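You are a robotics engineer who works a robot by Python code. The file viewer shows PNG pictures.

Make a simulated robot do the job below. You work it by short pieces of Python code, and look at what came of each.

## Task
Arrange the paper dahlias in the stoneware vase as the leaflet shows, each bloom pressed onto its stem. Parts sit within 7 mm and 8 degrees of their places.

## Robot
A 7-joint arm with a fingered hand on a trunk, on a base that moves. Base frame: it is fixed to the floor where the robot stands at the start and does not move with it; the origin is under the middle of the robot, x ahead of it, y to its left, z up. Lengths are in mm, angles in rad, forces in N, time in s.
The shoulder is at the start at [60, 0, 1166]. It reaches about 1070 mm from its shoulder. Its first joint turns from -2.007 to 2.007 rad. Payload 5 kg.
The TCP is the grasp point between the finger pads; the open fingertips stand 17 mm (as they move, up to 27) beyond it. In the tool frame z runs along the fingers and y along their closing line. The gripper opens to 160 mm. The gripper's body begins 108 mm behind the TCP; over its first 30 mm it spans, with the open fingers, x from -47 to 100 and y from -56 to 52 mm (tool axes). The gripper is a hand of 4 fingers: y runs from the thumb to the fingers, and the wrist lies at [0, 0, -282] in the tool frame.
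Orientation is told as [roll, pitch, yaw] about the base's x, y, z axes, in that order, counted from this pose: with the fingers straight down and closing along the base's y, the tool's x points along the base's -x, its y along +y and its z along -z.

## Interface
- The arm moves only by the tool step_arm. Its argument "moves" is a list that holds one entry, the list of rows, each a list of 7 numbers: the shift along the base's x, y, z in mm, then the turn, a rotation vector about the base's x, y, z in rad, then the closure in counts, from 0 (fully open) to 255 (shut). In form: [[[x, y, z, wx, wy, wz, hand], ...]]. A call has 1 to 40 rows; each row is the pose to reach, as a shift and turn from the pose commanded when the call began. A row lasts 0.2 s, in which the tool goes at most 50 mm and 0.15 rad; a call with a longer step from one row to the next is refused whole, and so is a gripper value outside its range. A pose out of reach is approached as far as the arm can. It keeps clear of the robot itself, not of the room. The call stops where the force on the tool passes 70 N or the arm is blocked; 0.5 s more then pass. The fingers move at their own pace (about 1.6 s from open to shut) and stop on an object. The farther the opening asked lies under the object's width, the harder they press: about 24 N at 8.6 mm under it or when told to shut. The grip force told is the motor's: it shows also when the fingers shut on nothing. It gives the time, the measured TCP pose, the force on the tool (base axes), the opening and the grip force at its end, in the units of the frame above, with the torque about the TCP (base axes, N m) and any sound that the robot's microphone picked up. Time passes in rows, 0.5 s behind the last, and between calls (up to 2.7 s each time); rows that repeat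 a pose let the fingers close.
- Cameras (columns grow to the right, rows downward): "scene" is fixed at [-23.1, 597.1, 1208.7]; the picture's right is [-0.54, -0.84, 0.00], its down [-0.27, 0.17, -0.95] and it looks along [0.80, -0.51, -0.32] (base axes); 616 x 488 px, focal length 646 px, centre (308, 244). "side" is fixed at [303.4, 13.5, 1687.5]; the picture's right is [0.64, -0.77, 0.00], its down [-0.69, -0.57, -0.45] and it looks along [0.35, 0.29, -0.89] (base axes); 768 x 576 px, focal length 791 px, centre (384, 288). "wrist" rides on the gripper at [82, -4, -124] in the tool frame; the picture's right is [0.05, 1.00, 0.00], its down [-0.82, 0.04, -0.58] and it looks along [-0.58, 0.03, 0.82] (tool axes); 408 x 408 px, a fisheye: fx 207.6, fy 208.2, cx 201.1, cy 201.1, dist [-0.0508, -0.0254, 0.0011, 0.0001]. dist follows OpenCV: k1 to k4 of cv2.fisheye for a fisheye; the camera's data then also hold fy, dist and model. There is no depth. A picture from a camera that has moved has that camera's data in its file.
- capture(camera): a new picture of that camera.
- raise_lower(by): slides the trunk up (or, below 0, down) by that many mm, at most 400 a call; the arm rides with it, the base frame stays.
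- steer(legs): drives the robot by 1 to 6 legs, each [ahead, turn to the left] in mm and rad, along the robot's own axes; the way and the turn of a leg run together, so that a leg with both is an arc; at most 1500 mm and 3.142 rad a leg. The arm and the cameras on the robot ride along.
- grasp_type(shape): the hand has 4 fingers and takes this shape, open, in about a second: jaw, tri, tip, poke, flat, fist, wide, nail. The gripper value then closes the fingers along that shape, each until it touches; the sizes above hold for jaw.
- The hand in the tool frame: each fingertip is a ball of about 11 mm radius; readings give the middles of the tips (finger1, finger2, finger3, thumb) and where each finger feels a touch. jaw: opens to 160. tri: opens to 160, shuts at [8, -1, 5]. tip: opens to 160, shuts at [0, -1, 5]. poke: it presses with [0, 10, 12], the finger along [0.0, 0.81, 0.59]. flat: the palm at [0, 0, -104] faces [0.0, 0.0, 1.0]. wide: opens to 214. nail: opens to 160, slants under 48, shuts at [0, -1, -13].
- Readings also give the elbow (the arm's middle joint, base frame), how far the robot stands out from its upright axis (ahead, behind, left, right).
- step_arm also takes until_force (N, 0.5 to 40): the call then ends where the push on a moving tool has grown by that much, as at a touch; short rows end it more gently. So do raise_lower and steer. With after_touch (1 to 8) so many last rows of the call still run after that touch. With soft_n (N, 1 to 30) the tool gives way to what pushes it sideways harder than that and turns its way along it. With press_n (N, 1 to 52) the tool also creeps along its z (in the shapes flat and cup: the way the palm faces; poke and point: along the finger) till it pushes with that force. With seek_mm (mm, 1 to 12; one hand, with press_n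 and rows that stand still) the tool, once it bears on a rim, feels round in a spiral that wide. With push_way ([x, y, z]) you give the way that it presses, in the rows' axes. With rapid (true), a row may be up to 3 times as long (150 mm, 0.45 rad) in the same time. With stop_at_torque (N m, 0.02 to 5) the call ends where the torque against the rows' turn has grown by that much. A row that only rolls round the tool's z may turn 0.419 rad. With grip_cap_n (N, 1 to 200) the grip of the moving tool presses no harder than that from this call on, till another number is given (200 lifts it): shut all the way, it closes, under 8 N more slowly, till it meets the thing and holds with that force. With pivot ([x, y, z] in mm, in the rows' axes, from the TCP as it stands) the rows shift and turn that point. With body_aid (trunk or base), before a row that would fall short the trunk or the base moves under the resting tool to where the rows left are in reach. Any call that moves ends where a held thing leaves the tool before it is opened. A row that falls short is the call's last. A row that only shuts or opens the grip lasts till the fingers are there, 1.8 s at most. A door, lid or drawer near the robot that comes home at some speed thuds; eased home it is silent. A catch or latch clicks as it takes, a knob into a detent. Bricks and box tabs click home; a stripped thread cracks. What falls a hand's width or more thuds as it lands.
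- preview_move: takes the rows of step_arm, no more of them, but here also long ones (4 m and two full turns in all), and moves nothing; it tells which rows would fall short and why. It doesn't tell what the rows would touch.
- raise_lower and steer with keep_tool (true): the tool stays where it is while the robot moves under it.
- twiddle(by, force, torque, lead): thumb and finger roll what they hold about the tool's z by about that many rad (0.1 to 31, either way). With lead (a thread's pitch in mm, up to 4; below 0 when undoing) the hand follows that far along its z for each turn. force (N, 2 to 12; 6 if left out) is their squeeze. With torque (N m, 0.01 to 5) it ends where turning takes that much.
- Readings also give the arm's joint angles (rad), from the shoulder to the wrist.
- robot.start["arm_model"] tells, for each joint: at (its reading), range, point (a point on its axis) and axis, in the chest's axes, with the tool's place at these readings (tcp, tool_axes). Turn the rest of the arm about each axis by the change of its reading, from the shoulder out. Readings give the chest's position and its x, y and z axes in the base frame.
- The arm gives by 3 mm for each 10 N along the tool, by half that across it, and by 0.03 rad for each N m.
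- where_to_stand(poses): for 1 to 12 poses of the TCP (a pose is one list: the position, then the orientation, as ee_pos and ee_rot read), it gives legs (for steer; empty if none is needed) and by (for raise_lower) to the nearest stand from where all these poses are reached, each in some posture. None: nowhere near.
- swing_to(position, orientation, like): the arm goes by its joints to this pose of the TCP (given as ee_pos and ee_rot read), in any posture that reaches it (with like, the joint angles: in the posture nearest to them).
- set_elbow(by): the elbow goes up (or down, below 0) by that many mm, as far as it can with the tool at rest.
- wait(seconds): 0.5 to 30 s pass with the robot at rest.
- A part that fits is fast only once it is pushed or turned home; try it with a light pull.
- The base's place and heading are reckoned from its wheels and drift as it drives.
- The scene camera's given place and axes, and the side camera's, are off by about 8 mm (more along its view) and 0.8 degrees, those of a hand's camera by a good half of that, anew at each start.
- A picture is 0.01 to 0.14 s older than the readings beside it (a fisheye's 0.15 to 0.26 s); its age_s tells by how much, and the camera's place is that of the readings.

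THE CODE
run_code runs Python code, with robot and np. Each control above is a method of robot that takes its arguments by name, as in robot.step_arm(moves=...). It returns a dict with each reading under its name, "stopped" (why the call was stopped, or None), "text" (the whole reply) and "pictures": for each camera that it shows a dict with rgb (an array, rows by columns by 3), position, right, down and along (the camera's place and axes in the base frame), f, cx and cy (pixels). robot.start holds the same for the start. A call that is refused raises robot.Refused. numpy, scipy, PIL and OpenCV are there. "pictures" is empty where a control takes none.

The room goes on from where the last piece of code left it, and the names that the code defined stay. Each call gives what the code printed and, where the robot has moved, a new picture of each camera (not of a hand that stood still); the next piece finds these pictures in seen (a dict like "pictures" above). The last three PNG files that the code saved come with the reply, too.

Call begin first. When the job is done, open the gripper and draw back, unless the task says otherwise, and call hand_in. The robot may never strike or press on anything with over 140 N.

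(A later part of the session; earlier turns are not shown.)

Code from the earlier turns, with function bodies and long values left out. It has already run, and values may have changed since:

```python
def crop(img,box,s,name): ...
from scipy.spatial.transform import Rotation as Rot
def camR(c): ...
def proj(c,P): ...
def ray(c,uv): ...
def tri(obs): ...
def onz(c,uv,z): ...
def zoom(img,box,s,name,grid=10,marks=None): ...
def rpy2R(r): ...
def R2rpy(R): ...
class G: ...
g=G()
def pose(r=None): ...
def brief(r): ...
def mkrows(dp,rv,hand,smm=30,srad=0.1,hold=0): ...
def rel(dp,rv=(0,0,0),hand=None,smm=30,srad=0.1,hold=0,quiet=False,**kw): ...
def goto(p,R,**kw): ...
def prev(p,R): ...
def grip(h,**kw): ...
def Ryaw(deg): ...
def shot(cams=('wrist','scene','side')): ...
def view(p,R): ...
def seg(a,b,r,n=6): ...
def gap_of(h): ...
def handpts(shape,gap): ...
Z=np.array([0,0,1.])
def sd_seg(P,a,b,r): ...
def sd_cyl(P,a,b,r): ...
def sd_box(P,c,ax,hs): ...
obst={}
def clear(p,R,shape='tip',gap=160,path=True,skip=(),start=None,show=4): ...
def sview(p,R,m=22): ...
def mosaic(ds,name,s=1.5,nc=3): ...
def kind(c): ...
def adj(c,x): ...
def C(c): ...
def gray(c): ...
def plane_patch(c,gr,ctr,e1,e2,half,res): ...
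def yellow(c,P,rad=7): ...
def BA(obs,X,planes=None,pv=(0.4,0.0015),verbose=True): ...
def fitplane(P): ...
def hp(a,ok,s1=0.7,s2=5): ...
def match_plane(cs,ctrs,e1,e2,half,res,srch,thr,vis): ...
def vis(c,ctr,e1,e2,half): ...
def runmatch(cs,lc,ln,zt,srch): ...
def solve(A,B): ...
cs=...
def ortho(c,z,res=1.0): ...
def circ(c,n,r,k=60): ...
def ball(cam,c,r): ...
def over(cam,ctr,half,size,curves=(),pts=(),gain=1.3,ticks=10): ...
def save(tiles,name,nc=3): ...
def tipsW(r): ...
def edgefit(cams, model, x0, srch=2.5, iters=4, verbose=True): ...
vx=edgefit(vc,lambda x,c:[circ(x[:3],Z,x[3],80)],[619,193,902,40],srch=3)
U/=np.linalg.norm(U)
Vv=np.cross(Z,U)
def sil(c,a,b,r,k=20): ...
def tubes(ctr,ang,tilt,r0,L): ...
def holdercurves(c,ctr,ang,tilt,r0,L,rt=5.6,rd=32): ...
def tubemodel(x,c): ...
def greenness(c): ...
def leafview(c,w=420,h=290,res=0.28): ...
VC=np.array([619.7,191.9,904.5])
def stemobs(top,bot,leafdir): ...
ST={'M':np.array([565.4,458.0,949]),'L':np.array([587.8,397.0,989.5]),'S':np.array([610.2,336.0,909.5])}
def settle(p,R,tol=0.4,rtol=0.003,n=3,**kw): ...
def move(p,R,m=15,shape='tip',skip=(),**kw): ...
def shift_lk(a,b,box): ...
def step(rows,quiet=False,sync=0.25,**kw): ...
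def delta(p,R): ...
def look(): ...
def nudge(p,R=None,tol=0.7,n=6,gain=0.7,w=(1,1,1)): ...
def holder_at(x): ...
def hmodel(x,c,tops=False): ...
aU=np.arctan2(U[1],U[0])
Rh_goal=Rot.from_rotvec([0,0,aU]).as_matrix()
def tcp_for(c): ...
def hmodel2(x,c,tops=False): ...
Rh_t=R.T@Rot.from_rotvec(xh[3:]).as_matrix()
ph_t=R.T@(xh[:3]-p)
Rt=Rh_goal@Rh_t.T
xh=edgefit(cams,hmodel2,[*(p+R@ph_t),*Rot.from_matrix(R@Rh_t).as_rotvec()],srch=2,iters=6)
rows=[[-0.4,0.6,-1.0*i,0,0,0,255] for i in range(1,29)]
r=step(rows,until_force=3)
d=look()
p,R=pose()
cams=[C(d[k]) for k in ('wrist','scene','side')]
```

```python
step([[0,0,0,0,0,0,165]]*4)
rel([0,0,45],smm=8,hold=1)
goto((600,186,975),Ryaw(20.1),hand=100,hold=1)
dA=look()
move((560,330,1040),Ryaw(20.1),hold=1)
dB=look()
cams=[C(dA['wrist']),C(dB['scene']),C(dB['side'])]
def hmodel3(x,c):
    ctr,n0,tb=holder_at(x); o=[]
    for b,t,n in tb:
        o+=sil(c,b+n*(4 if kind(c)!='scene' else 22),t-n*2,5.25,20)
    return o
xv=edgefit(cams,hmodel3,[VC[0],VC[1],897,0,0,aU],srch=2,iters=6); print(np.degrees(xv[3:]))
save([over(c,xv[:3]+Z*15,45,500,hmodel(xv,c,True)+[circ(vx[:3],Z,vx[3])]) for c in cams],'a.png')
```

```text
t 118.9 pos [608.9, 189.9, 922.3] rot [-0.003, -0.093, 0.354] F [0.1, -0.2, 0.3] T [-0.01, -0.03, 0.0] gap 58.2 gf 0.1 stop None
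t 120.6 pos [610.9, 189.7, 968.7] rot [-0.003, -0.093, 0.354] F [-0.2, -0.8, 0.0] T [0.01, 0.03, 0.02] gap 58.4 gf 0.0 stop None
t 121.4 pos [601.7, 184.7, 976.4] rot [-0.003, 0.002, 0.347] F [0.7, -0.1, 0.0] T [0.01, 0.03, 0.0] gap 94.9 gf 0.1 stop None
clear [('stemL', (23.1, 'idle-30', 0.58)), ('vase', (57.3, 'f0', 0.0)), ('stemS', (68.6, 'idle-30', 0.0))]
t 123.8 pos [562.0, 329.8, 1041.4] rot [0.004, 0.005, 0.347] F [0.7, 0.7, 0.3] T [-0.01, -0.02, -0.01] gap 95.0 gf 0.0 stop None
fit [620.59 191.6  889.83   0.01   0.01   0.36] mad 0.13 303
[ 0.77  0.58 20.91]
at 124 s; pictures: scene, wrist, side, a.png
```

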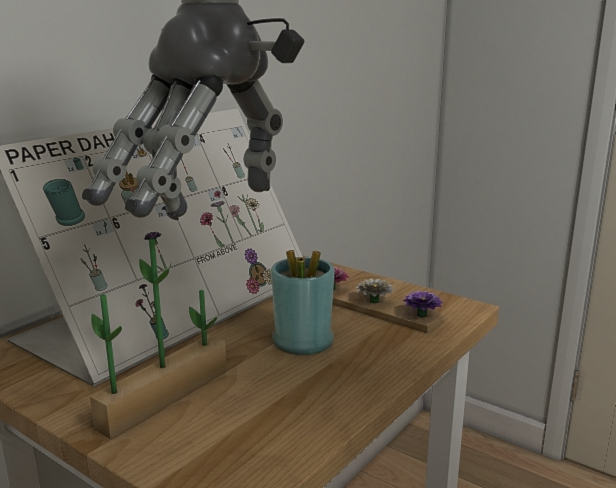

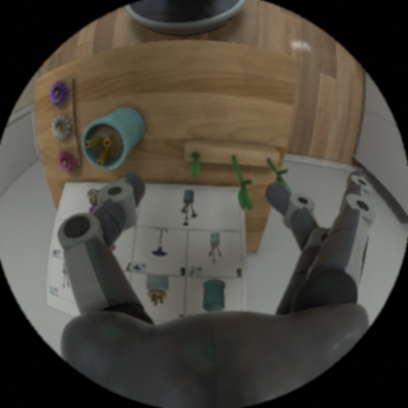

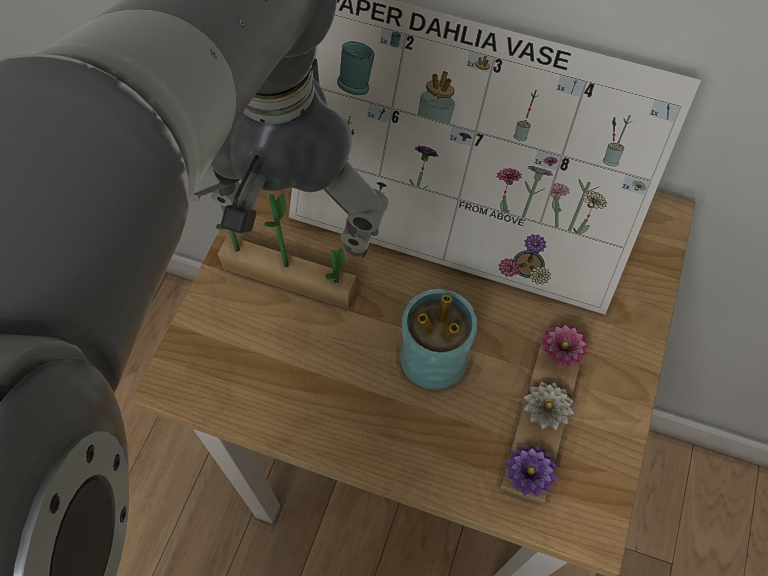

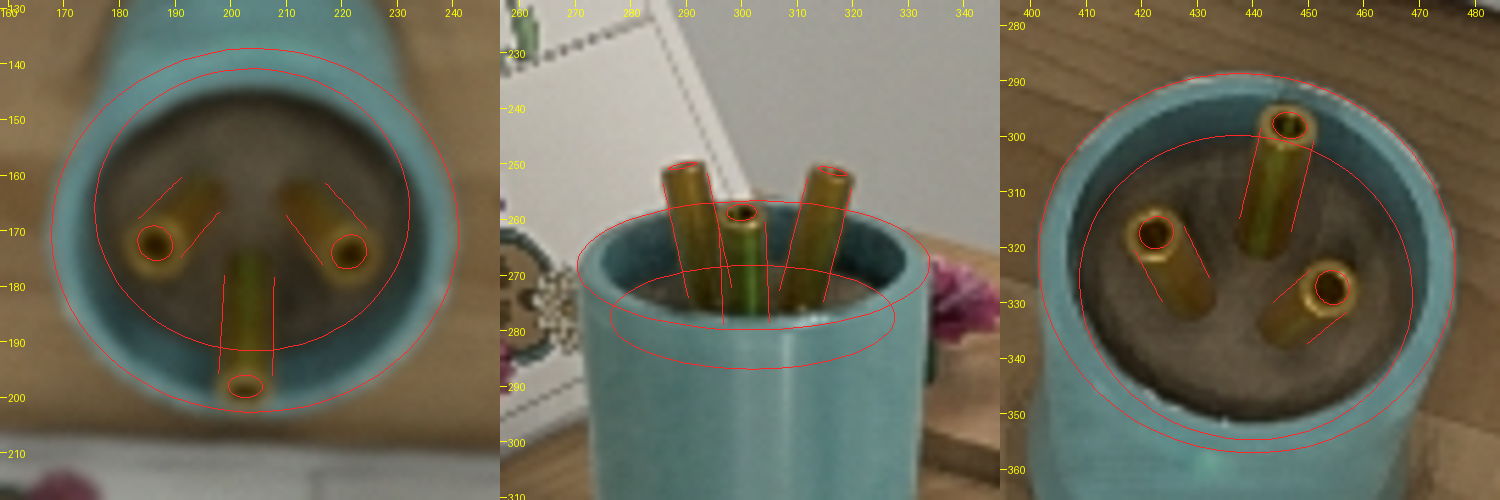

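```python
save([over(c,VC-Z*10,45,450,[circ([VC[0],VC[1],882],Z,34)]) for c in (cs[0],cs[1],cs[5])],'b.png')
def hm4(x,c): return hmodel3([x[0],x[1],x[2],0,0,x[3]],c)
def hm5(x,c):
    ctr,n0,tb=holder_at([x[0],x[1],x[2],0,0,x[3]]); o=hm4(x,c)
    if kind(c)!='scene': o+=[circ(t,n,3.0,24) for b,t,n in tb]
    return o
x5=edgefit(cams[1:],hm5,[620.5,191.6,890,aU],srch=1.5,iters=5); print(np.degrees(x5[3]))
ctr,n0,TB=holder_at([*x5[:3],0,0,x5[3]])
for b,t,n in TB: print(b,t,n)
for a,b in (((289.6,250.2),(446.4,298.3)),((300.2,259),(422.3,317.7)),((316.3,251.3),(454.2,327.2))): print(tri([(cams[1],a),(cams[2],b)]))
save([over(c,ctr+Z*25,26,500,[circ(t,n,r_) for b,t,n in TB for r_ in (3.2,5.25)]) for c in cams],'a.png')
```

```text
fit [620.58 191.49 889.59   0.36] mad 0.13 278
20.667221349172912
[631.52 195.62 889.59] [639.5  198.62 922.2 ] [0.24 0.09 0.97]
[611.53 198.9  889.59] [604.94 204.3  922.2 ] [-0.2   0.16  0.97]
[618.68 179.95 889.59] [617.3  171.54 922.2 ] [-0.04 -0.25  0.97]
(array([639.33, 198.42, 922.64]), [array([0., 0.]), array([-0., -0.])])
(array([604.77, 204.1 , 922.6 ]), [array([-0., -0.]), array([0., 0.])])
(array([617.68, 171.42, 922.33]), [array([-0., -0.]), array([0., 0.])])
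at 124 s; pictures: b.png, a.png
```

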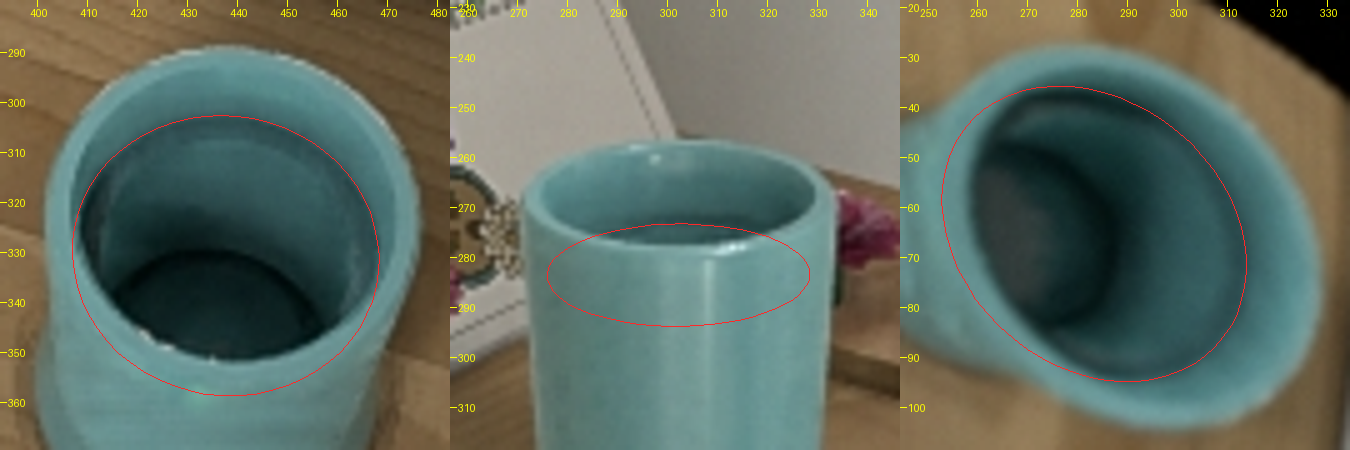

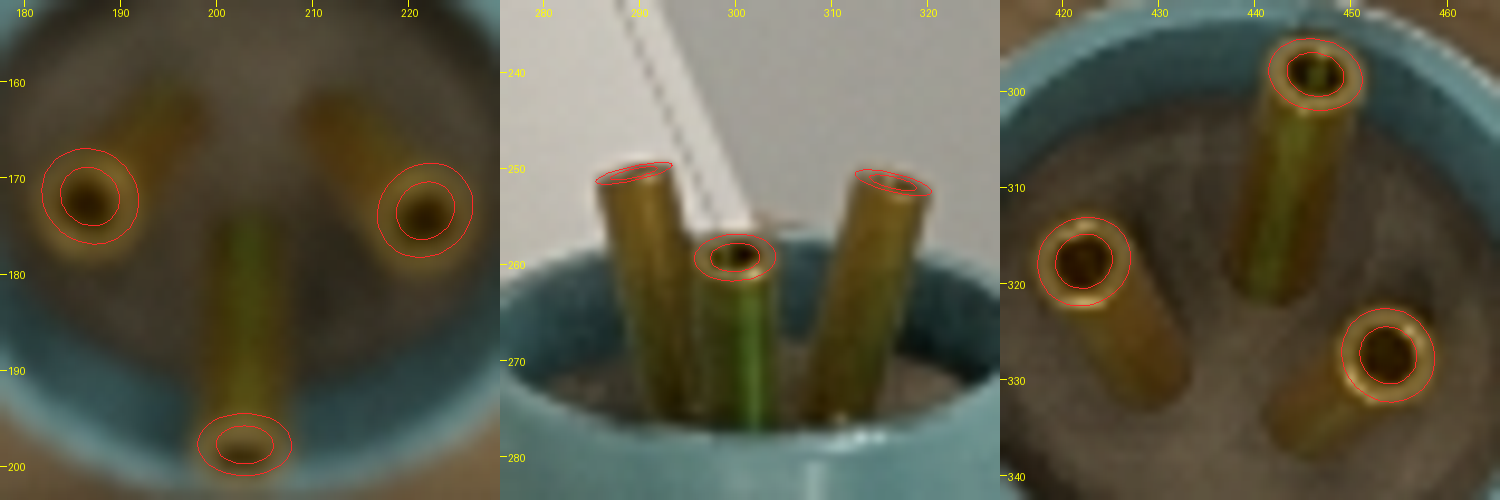

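```python
MOUTH={'L':np.array([639.4,198.5,922.4]),'M':np.array([604.85,204.2,922.4]),'S':np.array([617.5,171.5,922.3])}
AX={k:TB[i][2] for i,k in enumerate('LMS')}
obst['tubes']=lambda P:sd_cyl(P,(620.6,191.5,890),(620.6,191.5,924),26)
def Rx(deg): return Rot.from_euler('x',deg,degrees=True).as_matrix()
# tool frame such that the line of the two tip centres is square to the stem
Rs=Ryaw(20.1)@Rx(-4)
print(Rs@np.array([0,np.cos(np.radians(4)),np.sin(np.radians(4))]))
PIN=np.array([0,0,5.])
def tcp_pinch(P,R): return np.array(P)-R@PIN
pL=tcp_pinch(ST['L']-Z*15,Rs)
move(pL+Z*55,Rs,hand=205,hold=3)
nudge(pL+Z*55,Rs,tol=1.2,n=2)
move(pL,Rs,smm=8,hold=2,skip=('stemL',),m=8)
nudge(pL,Rs,tol=0.6,w=(1,0.6,0.3),n=4)
d=look()
cams=[C(d[k]) for k in ('wrist','scene','side')]
save([over(c,ST['L']-Z*15,40,500,sil(c,ST['L'],ST['L']-Z*100,3)+[ball(c,t,r_) for t,r_ in zip(tipsW(g.last)[[1,3]],(10.3,12.3))]) for c in cams],'a.png'); print(pL,g.last['fingertips'])
```

```text
[-0.34  0.94 -0.  ]
clear [('stemL', (33.7, 'f0', 0.79)), ('stemM', (78.5, 'f0', 1.0)), ('stemS', (112.0, 'thumb', 0.83))]
t 126.1 pos [586.9, 395.9, 1035.5] rot [0.068, -0.001, 0.346] F [0.2, -0.2, 0.6] T [0.0, -0.02, 0.01] gap 30.4 gf 0.0 stop None
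  nudge [ 1.02  0.77 -1.01] -> [-0.08 -0.53  0.29]
  nudge [-0.08 -0.53  0.29] -> [-0.28  0.57 -0.11]
t 127.1 pos [588.2, 396.1, 1034.6] rot [0.07, 0.006, 0.353] F [0.2, 0.5, 0.3] T [0.0, 0.01, -0.02] gap 30.7 gf 0.1 stop None
clear [('stemM', (34.5, 'f0', 1.0)), ('stemS', (61.7, 'thumb', 1.0)), ('rack', (123.6, 'thumb', 1.0))]
t 129.0 pos [587.3, 397.4, 978.5] rot [0.07, 0.006, 0.353] F [0.2, -0.2, 0.1] T [0.0, 0.01, 0.01] gap 30.7 gf 0.1 stop None
  nudge [ 0.62 -0.73  0.99] -> [-2.28  1.57  1.39]
  nudge [-2.28  1.57  1.39] -> [ 1.32  1.27 -0.61]
  nudge [ 1.32  1.27 -0.61] -> [-0.08 -0.83 -1.91]
  nudge [-0.08 -0.83 -1.91] -> [-1.28 -1.23  0.49]
t 131.4 pos [589.2, 397.9, 979.0] rot [0.068, 0.0, 0.35] F [-0.3, 0.2, 0.2] T [-0.02, -0.01, -0.01] gap 30.7 gf 0.1 stop None
[587.92 396.67 979.49] [[30.4, 125.0, -15.5], [-0.2, 25.5, 6.2], [-30.3, 125.1, -15.3], [1.3, -29.2, 5.5]]
at 132 s; pictures: scene, wrist, side, a.png
```

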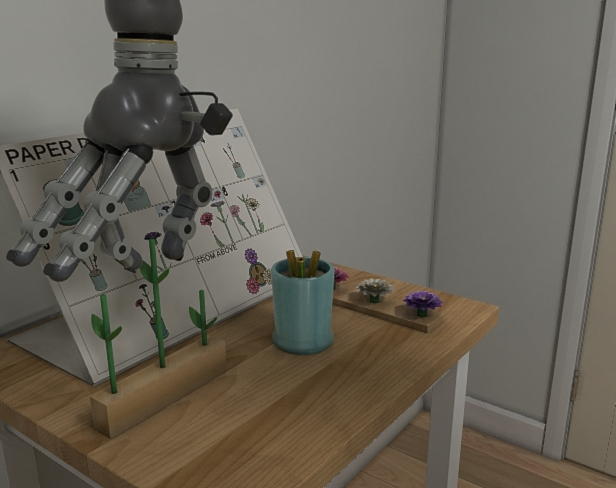

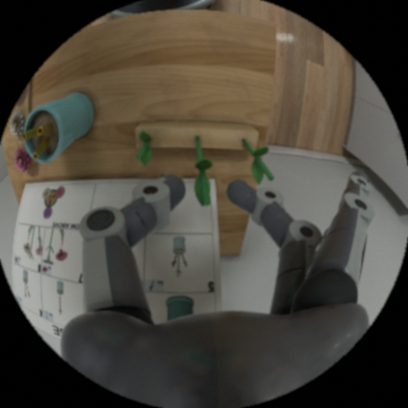

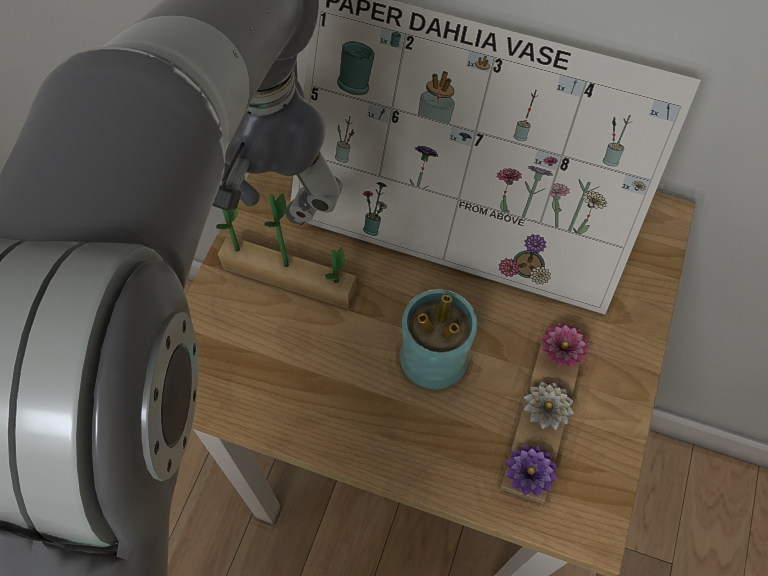

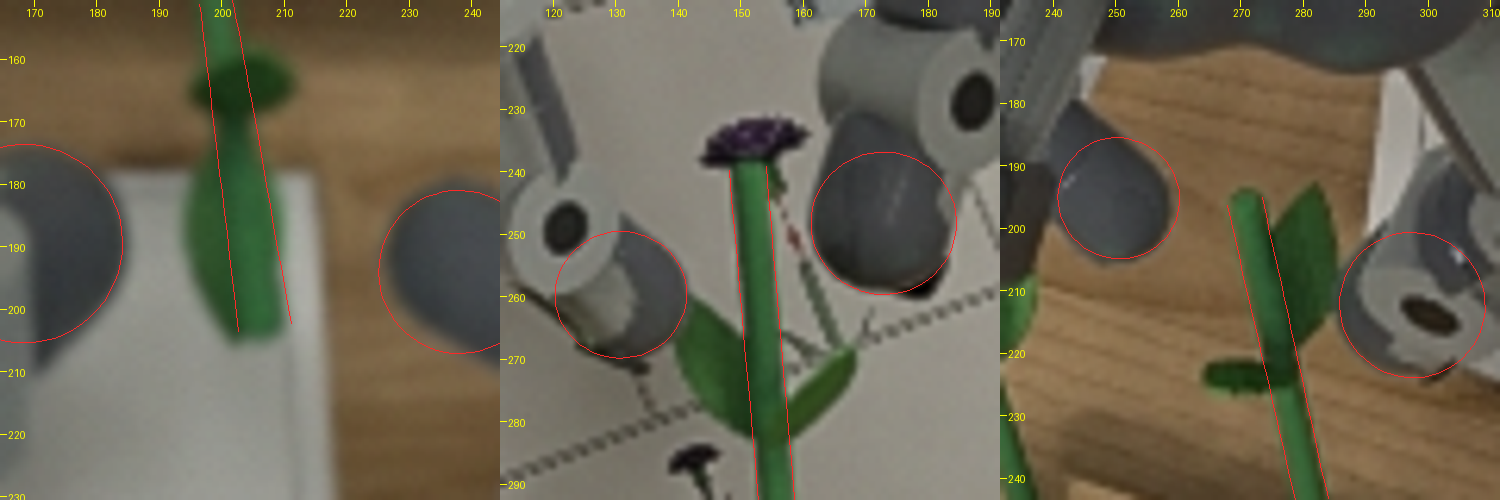

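```python
def nudge(p,R=None,tol=0.7,n=8,W=np.eye(3),verbose=True):
    # re-aims the filtered commanded pose at p until the measured pose is near enough
    for i in range(n):
        pm,Rm=pose(); e=(np.array(p)-pm)
        if np.linalg.norm(W@e)<tol: break
        dp=np.array(p)-g.cp
        if np.linalg.norm(dp)<0.8: dp=dp+0.3*e
        r=rel(dp,hold=1,quiet=True)
        if verbose: print('  nudge',e,'cmd',dp,'->',np.array(p)-pose()[0])
    brief(g.last)
nudge(pL,tol=0.6,W=np.array([U,0.4*Vv,0.2*Z]))
step([[0,0,0,0,0,0,232]]*2)
r=step([[0,0,0,0,0,0,255]]*4,grip_cap_n=12); print(r['fingertips'],r.get('touch'))
d=look()
cams=[C(d[k]) for k in ('wrist','scene','side')]
save([over(c,ST['L']-Z*15,40,500,sil(c,ST['L'],ST['L']-Z*100,3)+[ball(c,t,r_) for t,r_ in zip(tipsW(g.last)[[1,3]],(10.3,12.3))]) for c in cams],'a.png'); print(pL,g.last['fingertips'])
```

```text
nudge [-1.28 -1.23  0.39] cmd [-0.28 -0.54  0.52] -> [ 1.12 -0.43  0.69]
  nudge [ 1.12 -0.43  0.69] cmd [ 0.62 -0.24  0.38] -> [-0.28  0.27 -0.51]
t 133.0 pos [588.2, 396.4, 980.0] rot [0.068, -0.001, 0.35] F [0.0, -0.5, 1.3] T [0.01, -0.03, 0.01] gap 30.7 gf 0.1 stop None
t 134.5 pos [588.1, 396.4, 979.9] rot [0.068, 0.0, 0.35] F [0.7, -0.6, -0.1] T [-0.03, 0.01, 0.01] gap 15.1 gf 0.0 stop None
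t 136.4 pos [588.1, 396.4, 979.8] rot [0.068, 0.0, 0.35] F [0.2, 0.3, 0.2] T [-0.01, -0.02, -0.05] gap 2.9 gf 11.6 stop None
[[29.2, 101.0, 1.6], [0.5, 10.3, 6.4], [-29.9, 101.9, 1.7], [-0.1, -11.6, 3.4]] [None, [0.0, 3.8, 4.4], None, [0.3, -2.2, 4.1]]
[587.92 396.67 979.49] [[29.0, 98.3, 3.1], [0.5, 10.3, 6.4], [-30.2, 94.8, 4.1], [-0.1, -11.6, 3.4]]
at 137 s; pictures: scene, wrist, side, a.png
```

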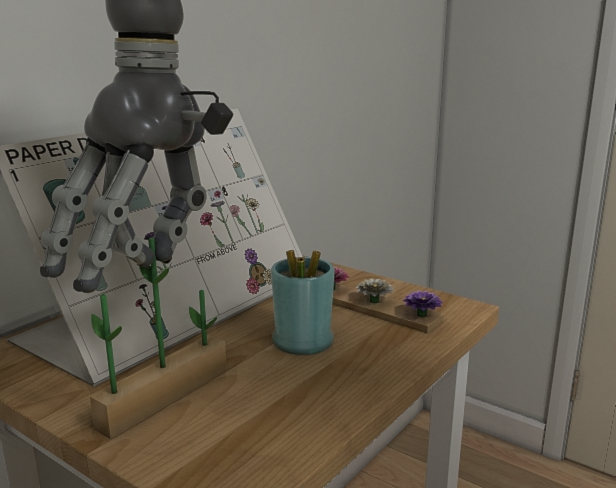

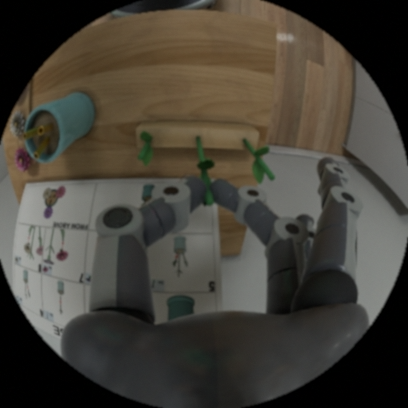

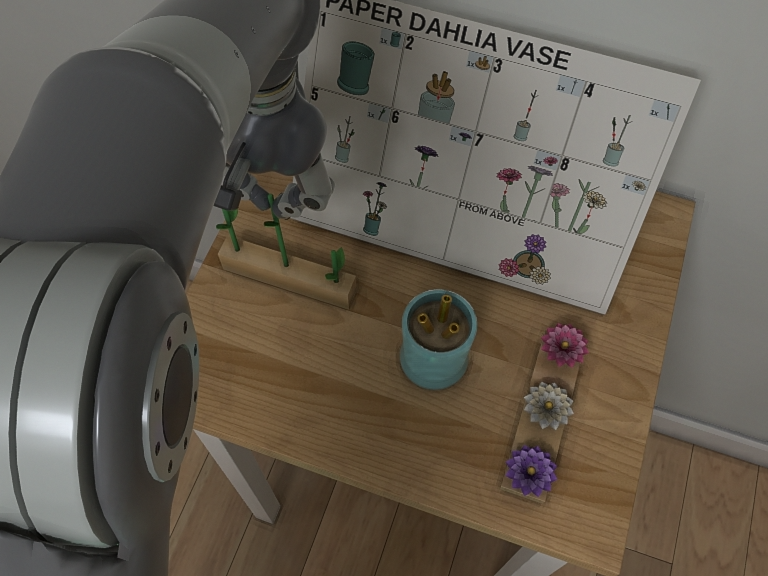

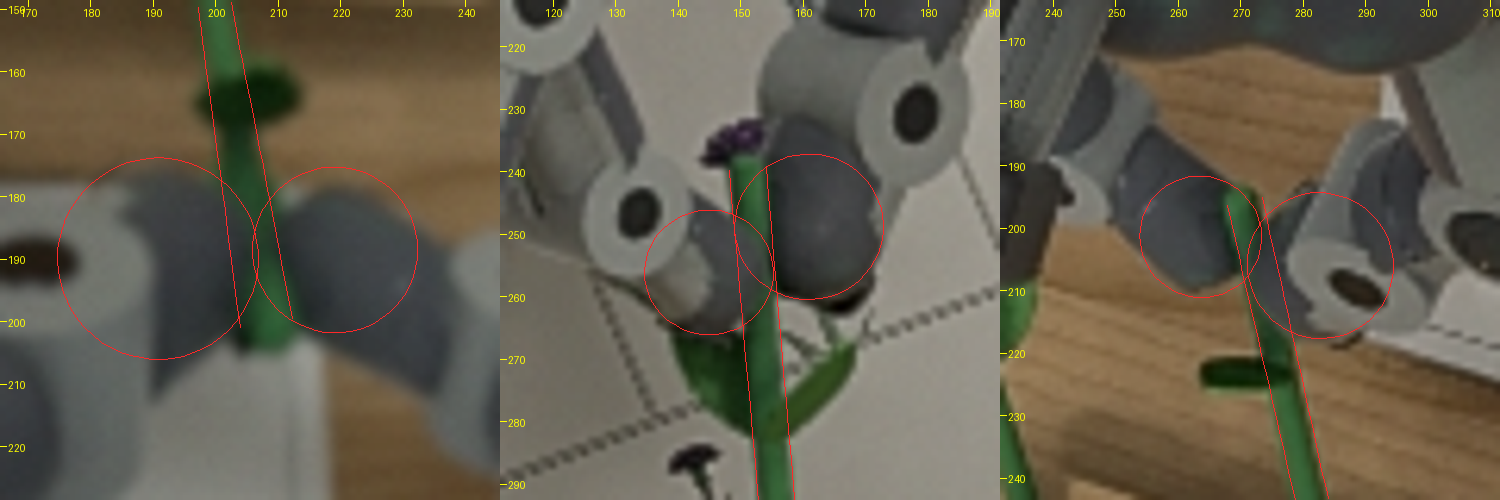

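```python
r=rel([0,0,12],smm=2,until_force=8,hold=2); print(r['fingertips'],r.get('touch'),r.get('mean force'))
if not r['stopped']:
    r=rel([0,0,40],smm=4,until_force=8,hold=2); print(r['fingertips'],r.get('touch'))
d=look()
cams=[C(d[k]) for k in ('wrist','scene','side')]
p,R=pose(); up=p-np.array([588.1,396.4,979.8])
save([over(c,ST['L']-Z*100+up,100 if kind(c)=='scene' else 60,500,sil(c,ST['L']+up,ST['L']-Z*180+up,3)) for c in cams],'a.png')
```

```text
t 138.9 pos [587.2, 396.9, 991.8] rot [0.069, 0.001, 0.349] F [0.5, -0.6, -0.2] T [-0.02, 0.0, -0.04] gap 2.9 gf 12.0 stop None
[[29.0, 98.3, 3.1], [0.5, 10.3, 6.4], [-30.2, 94.8, 4.1], [-0.1, -11.6, 3.4]] [None, [-0.1, 4.1, 5.3], None, [-0.5, -3.0, 3.6]] [0.22, -0.33, -0.15]
t 141.5 pos [589.1, 397.1, 1030.4] rot [0.068, 0.001, 0.35] F [-0.4, -0.2, -0.1] T [0.04, 0.02, 0.02] gap 2.9 gf 11.7 stop None
[[29.0, 98.3, 3.1], [0.5, 10.3, 6.4], [-30.2, 94.8, 4.1], [-0.1, -11.6, 3.4]] [None, [-0.1, 3.6, 4.8], None, [-0.5, -2.8, 3.5]]
at 142 s; pictures: scene, wrist, side, a.png
```

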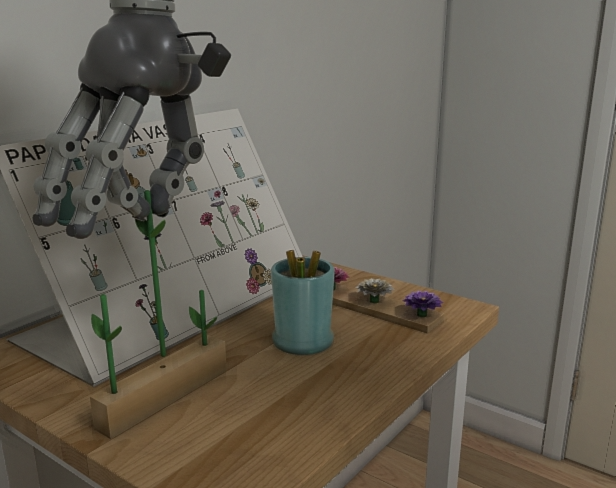

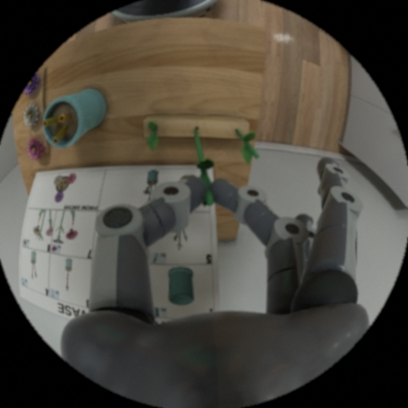

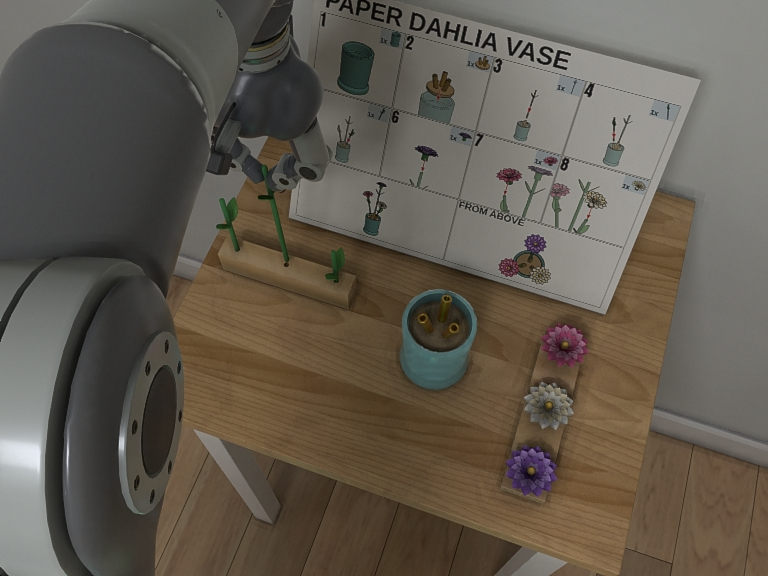

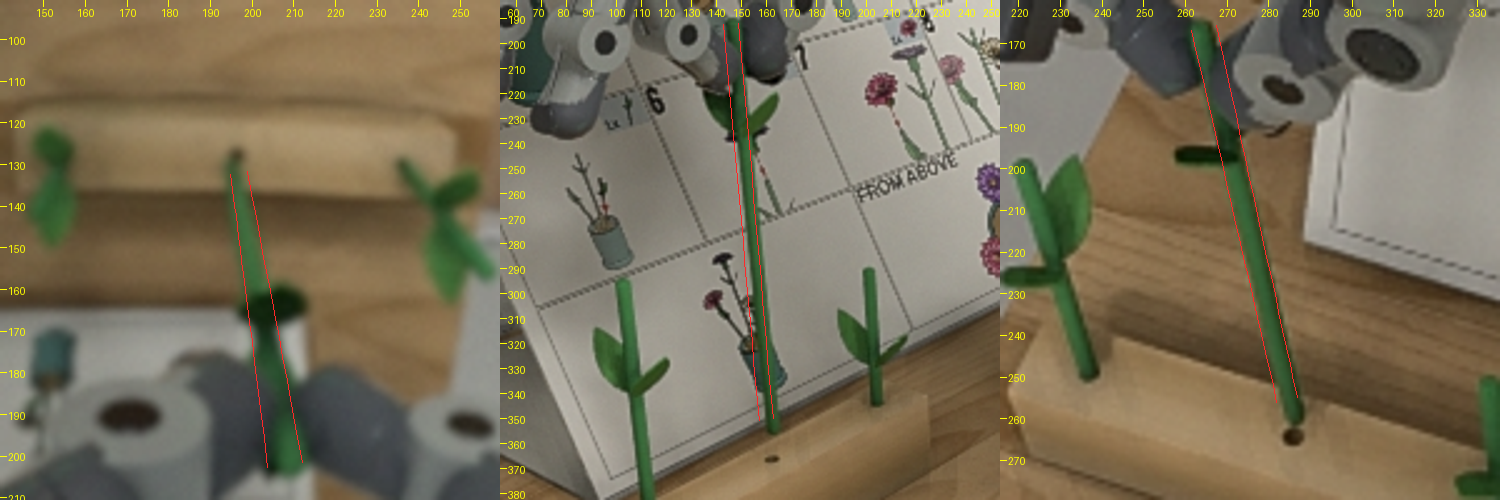

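```python
def stem_axis(x):
    n=np.array([x[3],x[4],1.]); return np.array(x[:3]),n/np.linalg.norm(n)
def stemmodel(L,lo=2):
    def m(x,c):
        b,n=stem_axis(x); o=sil(c,b+n*lo,b+n*(L-58),2.9,50)
        v=b-c['position']; v/=np.linalg.norm(v); w=np.cross(n,v); w/=np.linalg.norm(w); e=np.cross(n,w); e*=np.sign(-e@v)  # towards the camera
        t=np.linspace(-0.8,0.8,8)[:,None]; 
        if -v@n>0: o.append(b+2.6*(np.cos(t)*e+np.sin(t)*w))
        return o
    return m
def fitstem(cams,b,n,L,srch=2.5):
    x=edgefit(cams,stemmodel(L),[*b,n[0]/n[2],n[1]/n[2]],srch=srch,iters=6); return stem_axis(x)
b0,e=tri([(cams[1],(162.7,355.3)),(cams[2],(286.4,259.3))]); print(b0,e)
n0=(p-R@-PIN)-b0; n0/=np.linalg.norm(n0)
b,n=fitstem(cams[1:],b0,n0,190,srch=1.5)
print('tool',R.T@(b-p),R.T@n)
save([over(c,b+n*10,30,450,stemmodel(190)([*b,n[0]/n[2],n[1]/n[2]],c),[b]) for c in cams],'a.png')
```

```text
[588.64 395.3  853.17] [array([-0.2, -0.1]), array([0. , 0.2])]
fit [588.32 394.89 852.61  -0.     0.01] mad 0.06 208
tool [  1.14 -13.88 177.16] [ 0.    0.08 -1.  ]
at 142 s; pictures: a.png
```

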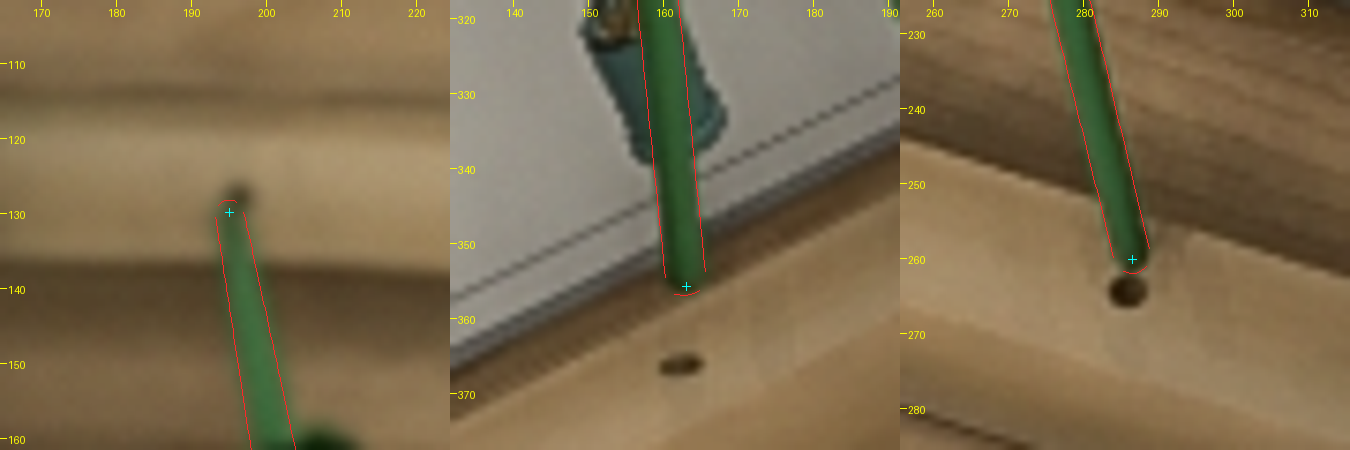

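```python
del obst['stemL']
def frame_for(n_t,n_w,x_w,x_t=np.array([1.,0,0])):
    def F(n,x):
        n=n/np.linalg.norm(n); x=x-(x@n)*n; x/=np.linalg.norm(x); return np.stack([x,np.cross(n,x),n],1)
    return F(np.array(n_w,float),np.array(x_w,float))@F(np.array(n_t,float),x_t).T
def etan(k): e=np.cross(Z,AX[k]); return e/np.linalg.norm(e)
g.bt=R.T@(b-p); g.nt=R.T@n
Ri=frame_for(g.nt,AX['L'],etan('L')); print(np.degrees(R2rpy(Ri)))
def tcp_end(k,h,Ri): return MOUTH[k]+AX[k]*h-Ri@g.bt
move(p+Z*105,R,smm=20)
pa=tcp_end('L',40,Ri); prev(pa,Ri)
move(pa,Ri,smm=15,srad=0.08)
move(tcp_end('L',15,Ri),Ri,smm=8,hold=2)
print(g.last['joint angles'],g.last['elbow'])
d=look(); p,R=pose()
cams=[C(d[k]) for k in ('wrist','scene','side')]
b,n=p+R@g.bt,R@g.nt
save([over(c,MOUTH['L']+Z*10,30,450,stemmodel(190)([*b,n[0]/n[2],n[1]/n[2]],c)+[circ(MOUTH['L'],AX['L'],3.2)],[b]) for c in cams],'a.png')
```

```text
[ -9.98   0.01 -69.33]
clear [('stemM', (81.7, 'f0', 0.0)), ('stemS', (115.2, 'thumb', 0.0)), ('leaflet', (164.8, 'idle-30', 0.0))]
t 143.8 pos [588.3, 396.4, 1134.2] rot [0.069, -0.001, 0.351] F [-0.1, 0.2, 0.4] T [-0.02, -0.01, 0.04] gap 2.9 gf 12.0 stop None
every row is in reach
fingertips at the last pose, as now bent (base frame): [[771.0, 278.0, 1113.0], [700.0, 220.0, 1126.0], [788.0, 221.0, 1113.0], [679.0, 212.0, 1132.0]]
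clear [('leaflet', (82.1, 'idle-30', 1.0)), ('stemM', (176.6, 'f0', 0.0)), ('tubes', (197.9, 'f0', 0.96))]
t 148.3 pos [689.7, 217.1, 1133.9] rot [-0.179, 0.005, -1.209] F [0.3, -0.6, -0.6] T [-0.03, -0.04, 0.02] gap 2.9 gf 12.4 stop None
clear [('leaflet', (74.6, 'idle-30', 1.0)), ('tubes', (173.0, 'f0', 1.0)), ('vase', (188.7, 'f0', 1.0))]
t 149.5 pos [684.3, 213.4, 1109.3] rot [-0.175, -0.002, -1.216] F [-0.7, -0.1, -0.4] T [0.03, -0.01, 0.0] gap 2.9 gf 11.8 stop None
[-0.51, 0.871, -0.417, 0.853, -0.38, 2.009, -0.824] [345.0, 143.5, 1388.1]
at 150 s; pictures: scene, wrist, side, a.png
```

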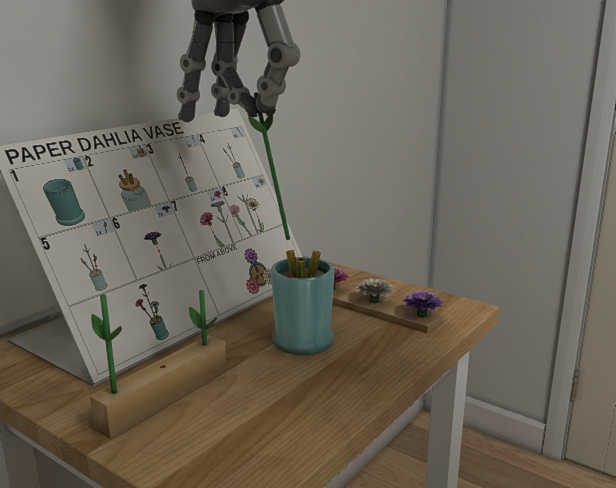

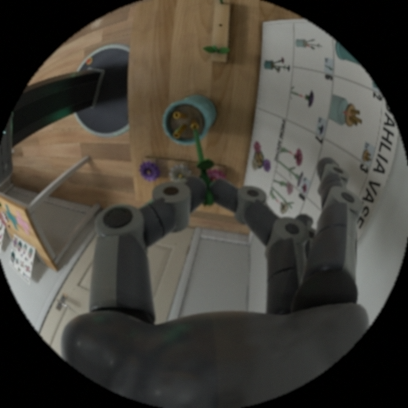

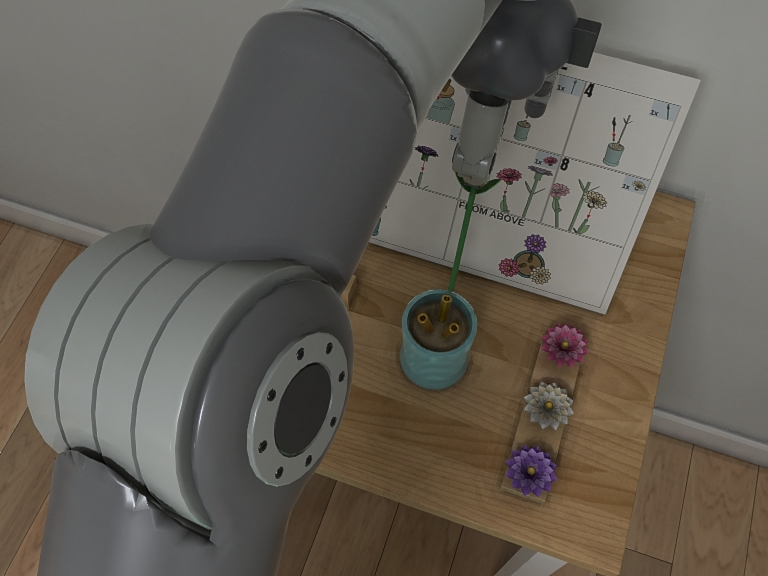

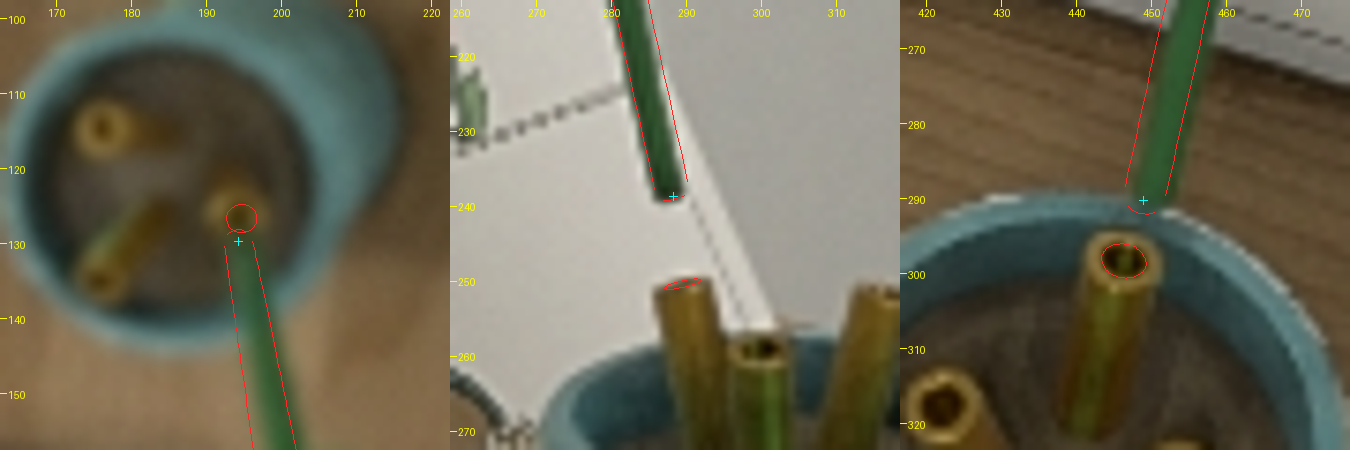

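```python
def erad(k): e=np.cross(etan(k),AX[k]); return e/np.linalg.norm(e)
def measure(k,L,use=('scene','side'),name='a.png',lo=2,srch=2.0):
    d=look(); p,R=pose(); cams={q:C(d[q]) for q in ('wrist','scene','side')}
    b,n=p+R@g.bt,R@g.nt
    x=edgefit([cams[q] for q in use],stemmodel(L,lo),[*b,n[0]/n[2],n[1]/n[2]],srch=srch,iters=6,verbose=False); b,n=stem_axis(x)
    h=(b-MOUTH[k])@AX[k]; off=b-MOUTH[k]-h*AX[k]
    print('h %.1f  off(tan,rad) %.2f %.2f  tilt %.2f %.2f deg'%(h,off@etan(k),off@erad(k),np.degrees(n@etan(k)),np.degrees(n@erad(k))),'tool',R.T@(b-p),R.T@n)
    if name: save([over(c,MOUTH[k]+Z*8,26,450,stemmodel(L)(x,c)+[circ(MOUTH[k],AX[k],3.2)],[b]) for c in cams.values()],name)
    return h,off,b,n
h,off,b,n=measure('L',190)
rel(-off-AX['L']*(h-4),smm=4,hold=1)
h,off,b,n=measure('L',190)
```

```text
Traceback (most recent call last):
  File "code34", line 11, in <module>
    h,off,b,n=measure('L',190)
              ~~~~~~~^^^^^^^^^
  File "code34", line 6, in measure
    x=edgefit([cams[q] for q in use],stemmodel(L,lo),[*b,n[0]/n[2],n[1]/n[2]],srch=srch,iters=6,verbose=False); b,n=stem_axis(x)
  File "code13", line 48, in edgefit
    s_=least_squares(res,x,loss='cauchy',f_scale=0.3); x=s_.x
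  File "code13", line 47, in res
    return np.concatenate([(((proj(cams[ci],ms[ci][k])-q)*n).sum(1)*w)[ok] for ci,k,ok,q,n,w in data])
                                            ~~~~~~^^^
IndexError: list index out of range
at 151 s; pictures: scene, wrist, side
```

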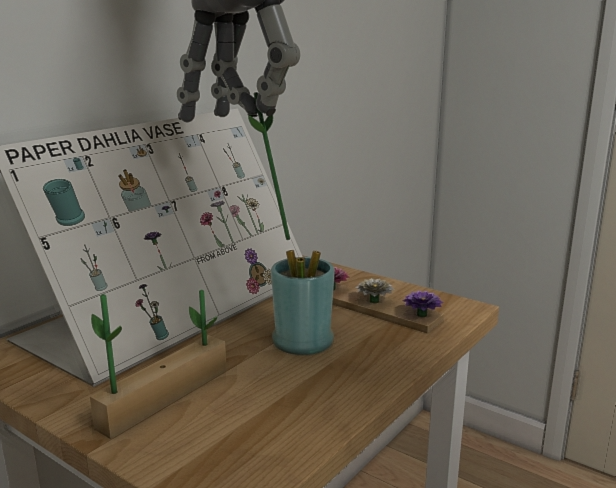

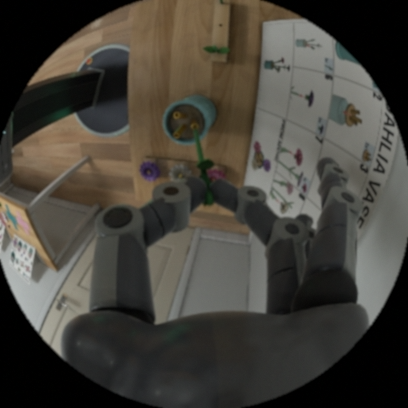

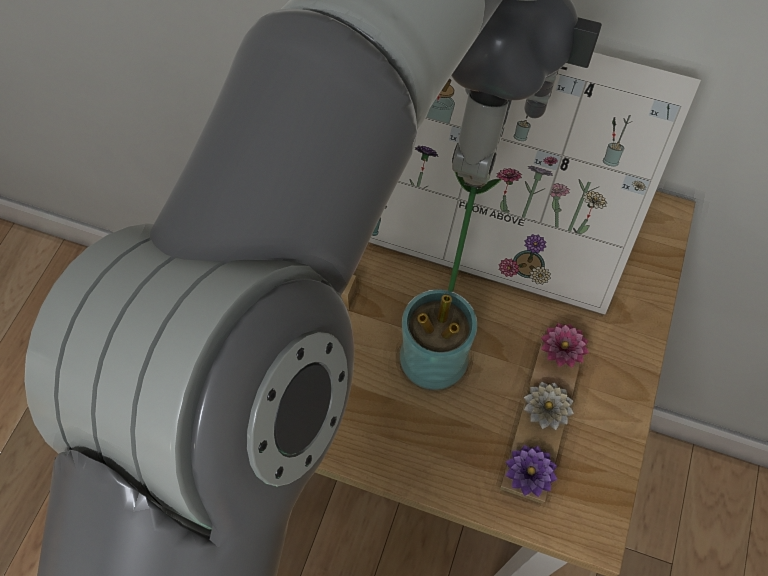

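```python
def stemmodel(L,lo=2):
    def m(x,c):
        b,n=stem_axis(x); o=sil(c,b+n*lo,b+n*(L-58),2.9,50)
        v=b-c['position']; v/=np.linalg.norm(v); w=np.cross(n,v); w/=np.linalg.norm(w); e=np.cross(n,w); e*=np.sign(-e@v)
        t=np.linspace(-0.7,0.7,8)[:,None]
        if lo<=2: o.append(b+2.6*(np.cos(t)*e*(1 if -v@n>0 else -1)+np.sin(t)*w))
        return o
    return m
h,off,b,n=measure('L',190)
rel(-off-AX['L']*(h-4),smm=4,hold=1)
h,off,b,n=measure('L',190)
```

```text
h 14.6  off(tan,rad) -2.08 0.63  tilt -0.01 0.21 deg tool [  0.03 -11.92 177.94] [-0.    0.08 -1.  ]
t 152.3 pos [680.8, 214.5, 1099.2] rot [-0.175, -0.002, -1.216] F [0.0, -0.3, 0.2] T [-0.03, 0.02, 0.0] gap 2.9 gf 11.7 stop None
h 4.1  off(tan,rad) 0.50 -0.89  tilt -0.03 0.25 deg tool [  0.35 -13.48 178.01] [-0.    0.08 -1.  ]
at 153 s; pictures: scene, wrist, side, a.png
```

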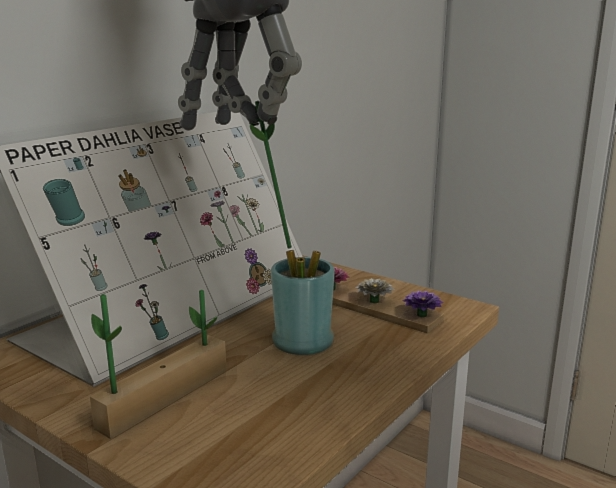

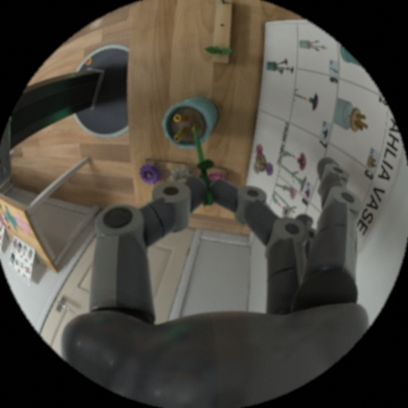

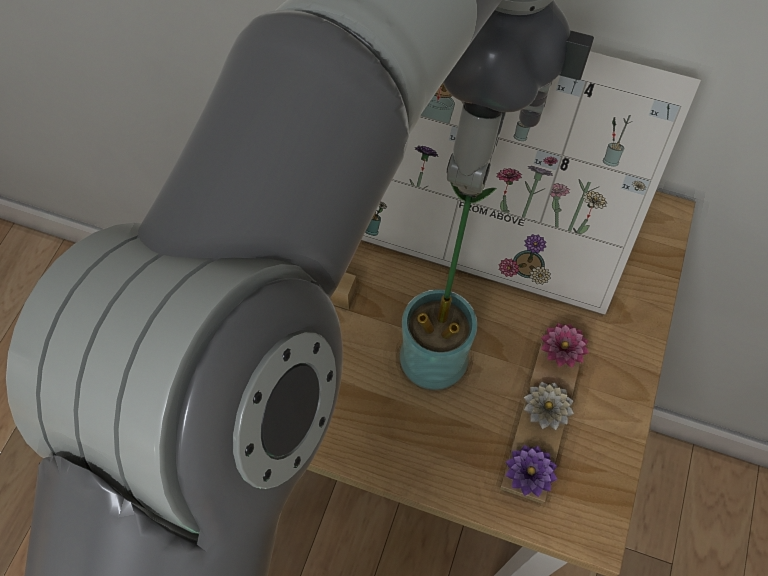

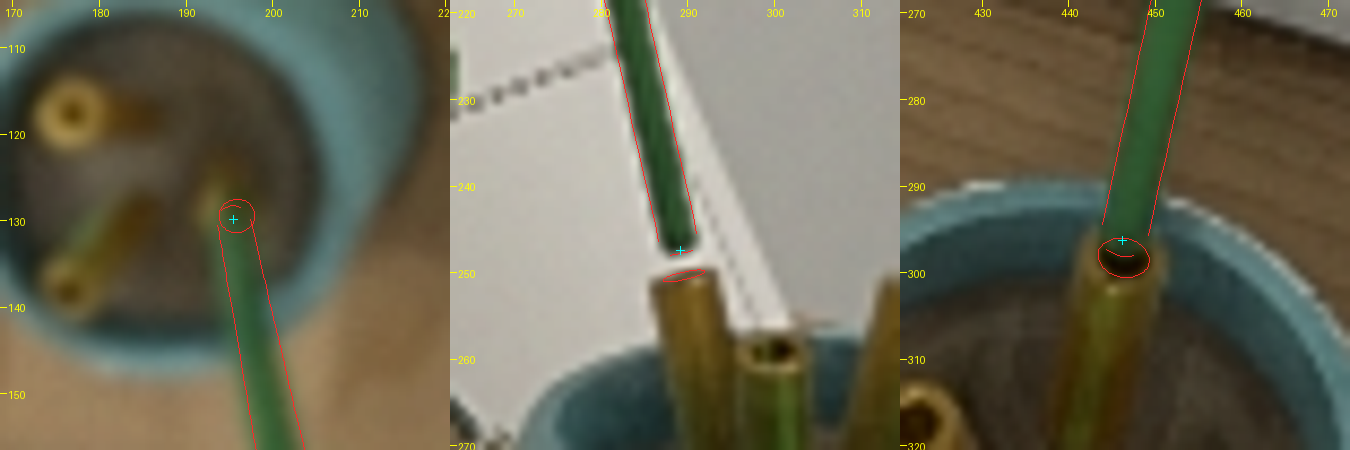

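```python
def feed(k,lat,dist,stepmm=1.0,uf=3,**kw):
    nrow=int(np.ceil(dist/stepmm)); rows=[[*(lat-AX[k]*dist*i/nrow),0,0,0,g.hand] for i in range(1,nrow+1)]
    return step(rows,until_force=uf,**kw)
r=feed('L',-0.6*off,10); print(r['fingertips'],r.get('touch'))
h,off,b,n=measure('L',190,lo=14)
```

```text
t 155.4 pos [679.4, 214.3, 1089.7] rot [-0.175, -0.002, -1.216] F [1.0, -0.4, 0.2] T [0.03, 0.01, 0.01] gap 2.9 gf 11.8 stop None
[[29.0, 98.3, 3.1], [0.5, 10.3, 6.4], [-30.2, 94.8, 4.1], [-0.1, -11.6, 3.4]] [None, [1.8, 4.5, 4.6], None, [0.4, -1.9, 3.8]]
h -2119.9  off(tan,rad) -59.74 49.35  tilt 15.00 -12.91 deg tool [ -59.27 -134.9  2288.99] [ 0.26 -0.15 -0.95]
at 156 s; pictures: scene, wrist, side, a.png
```

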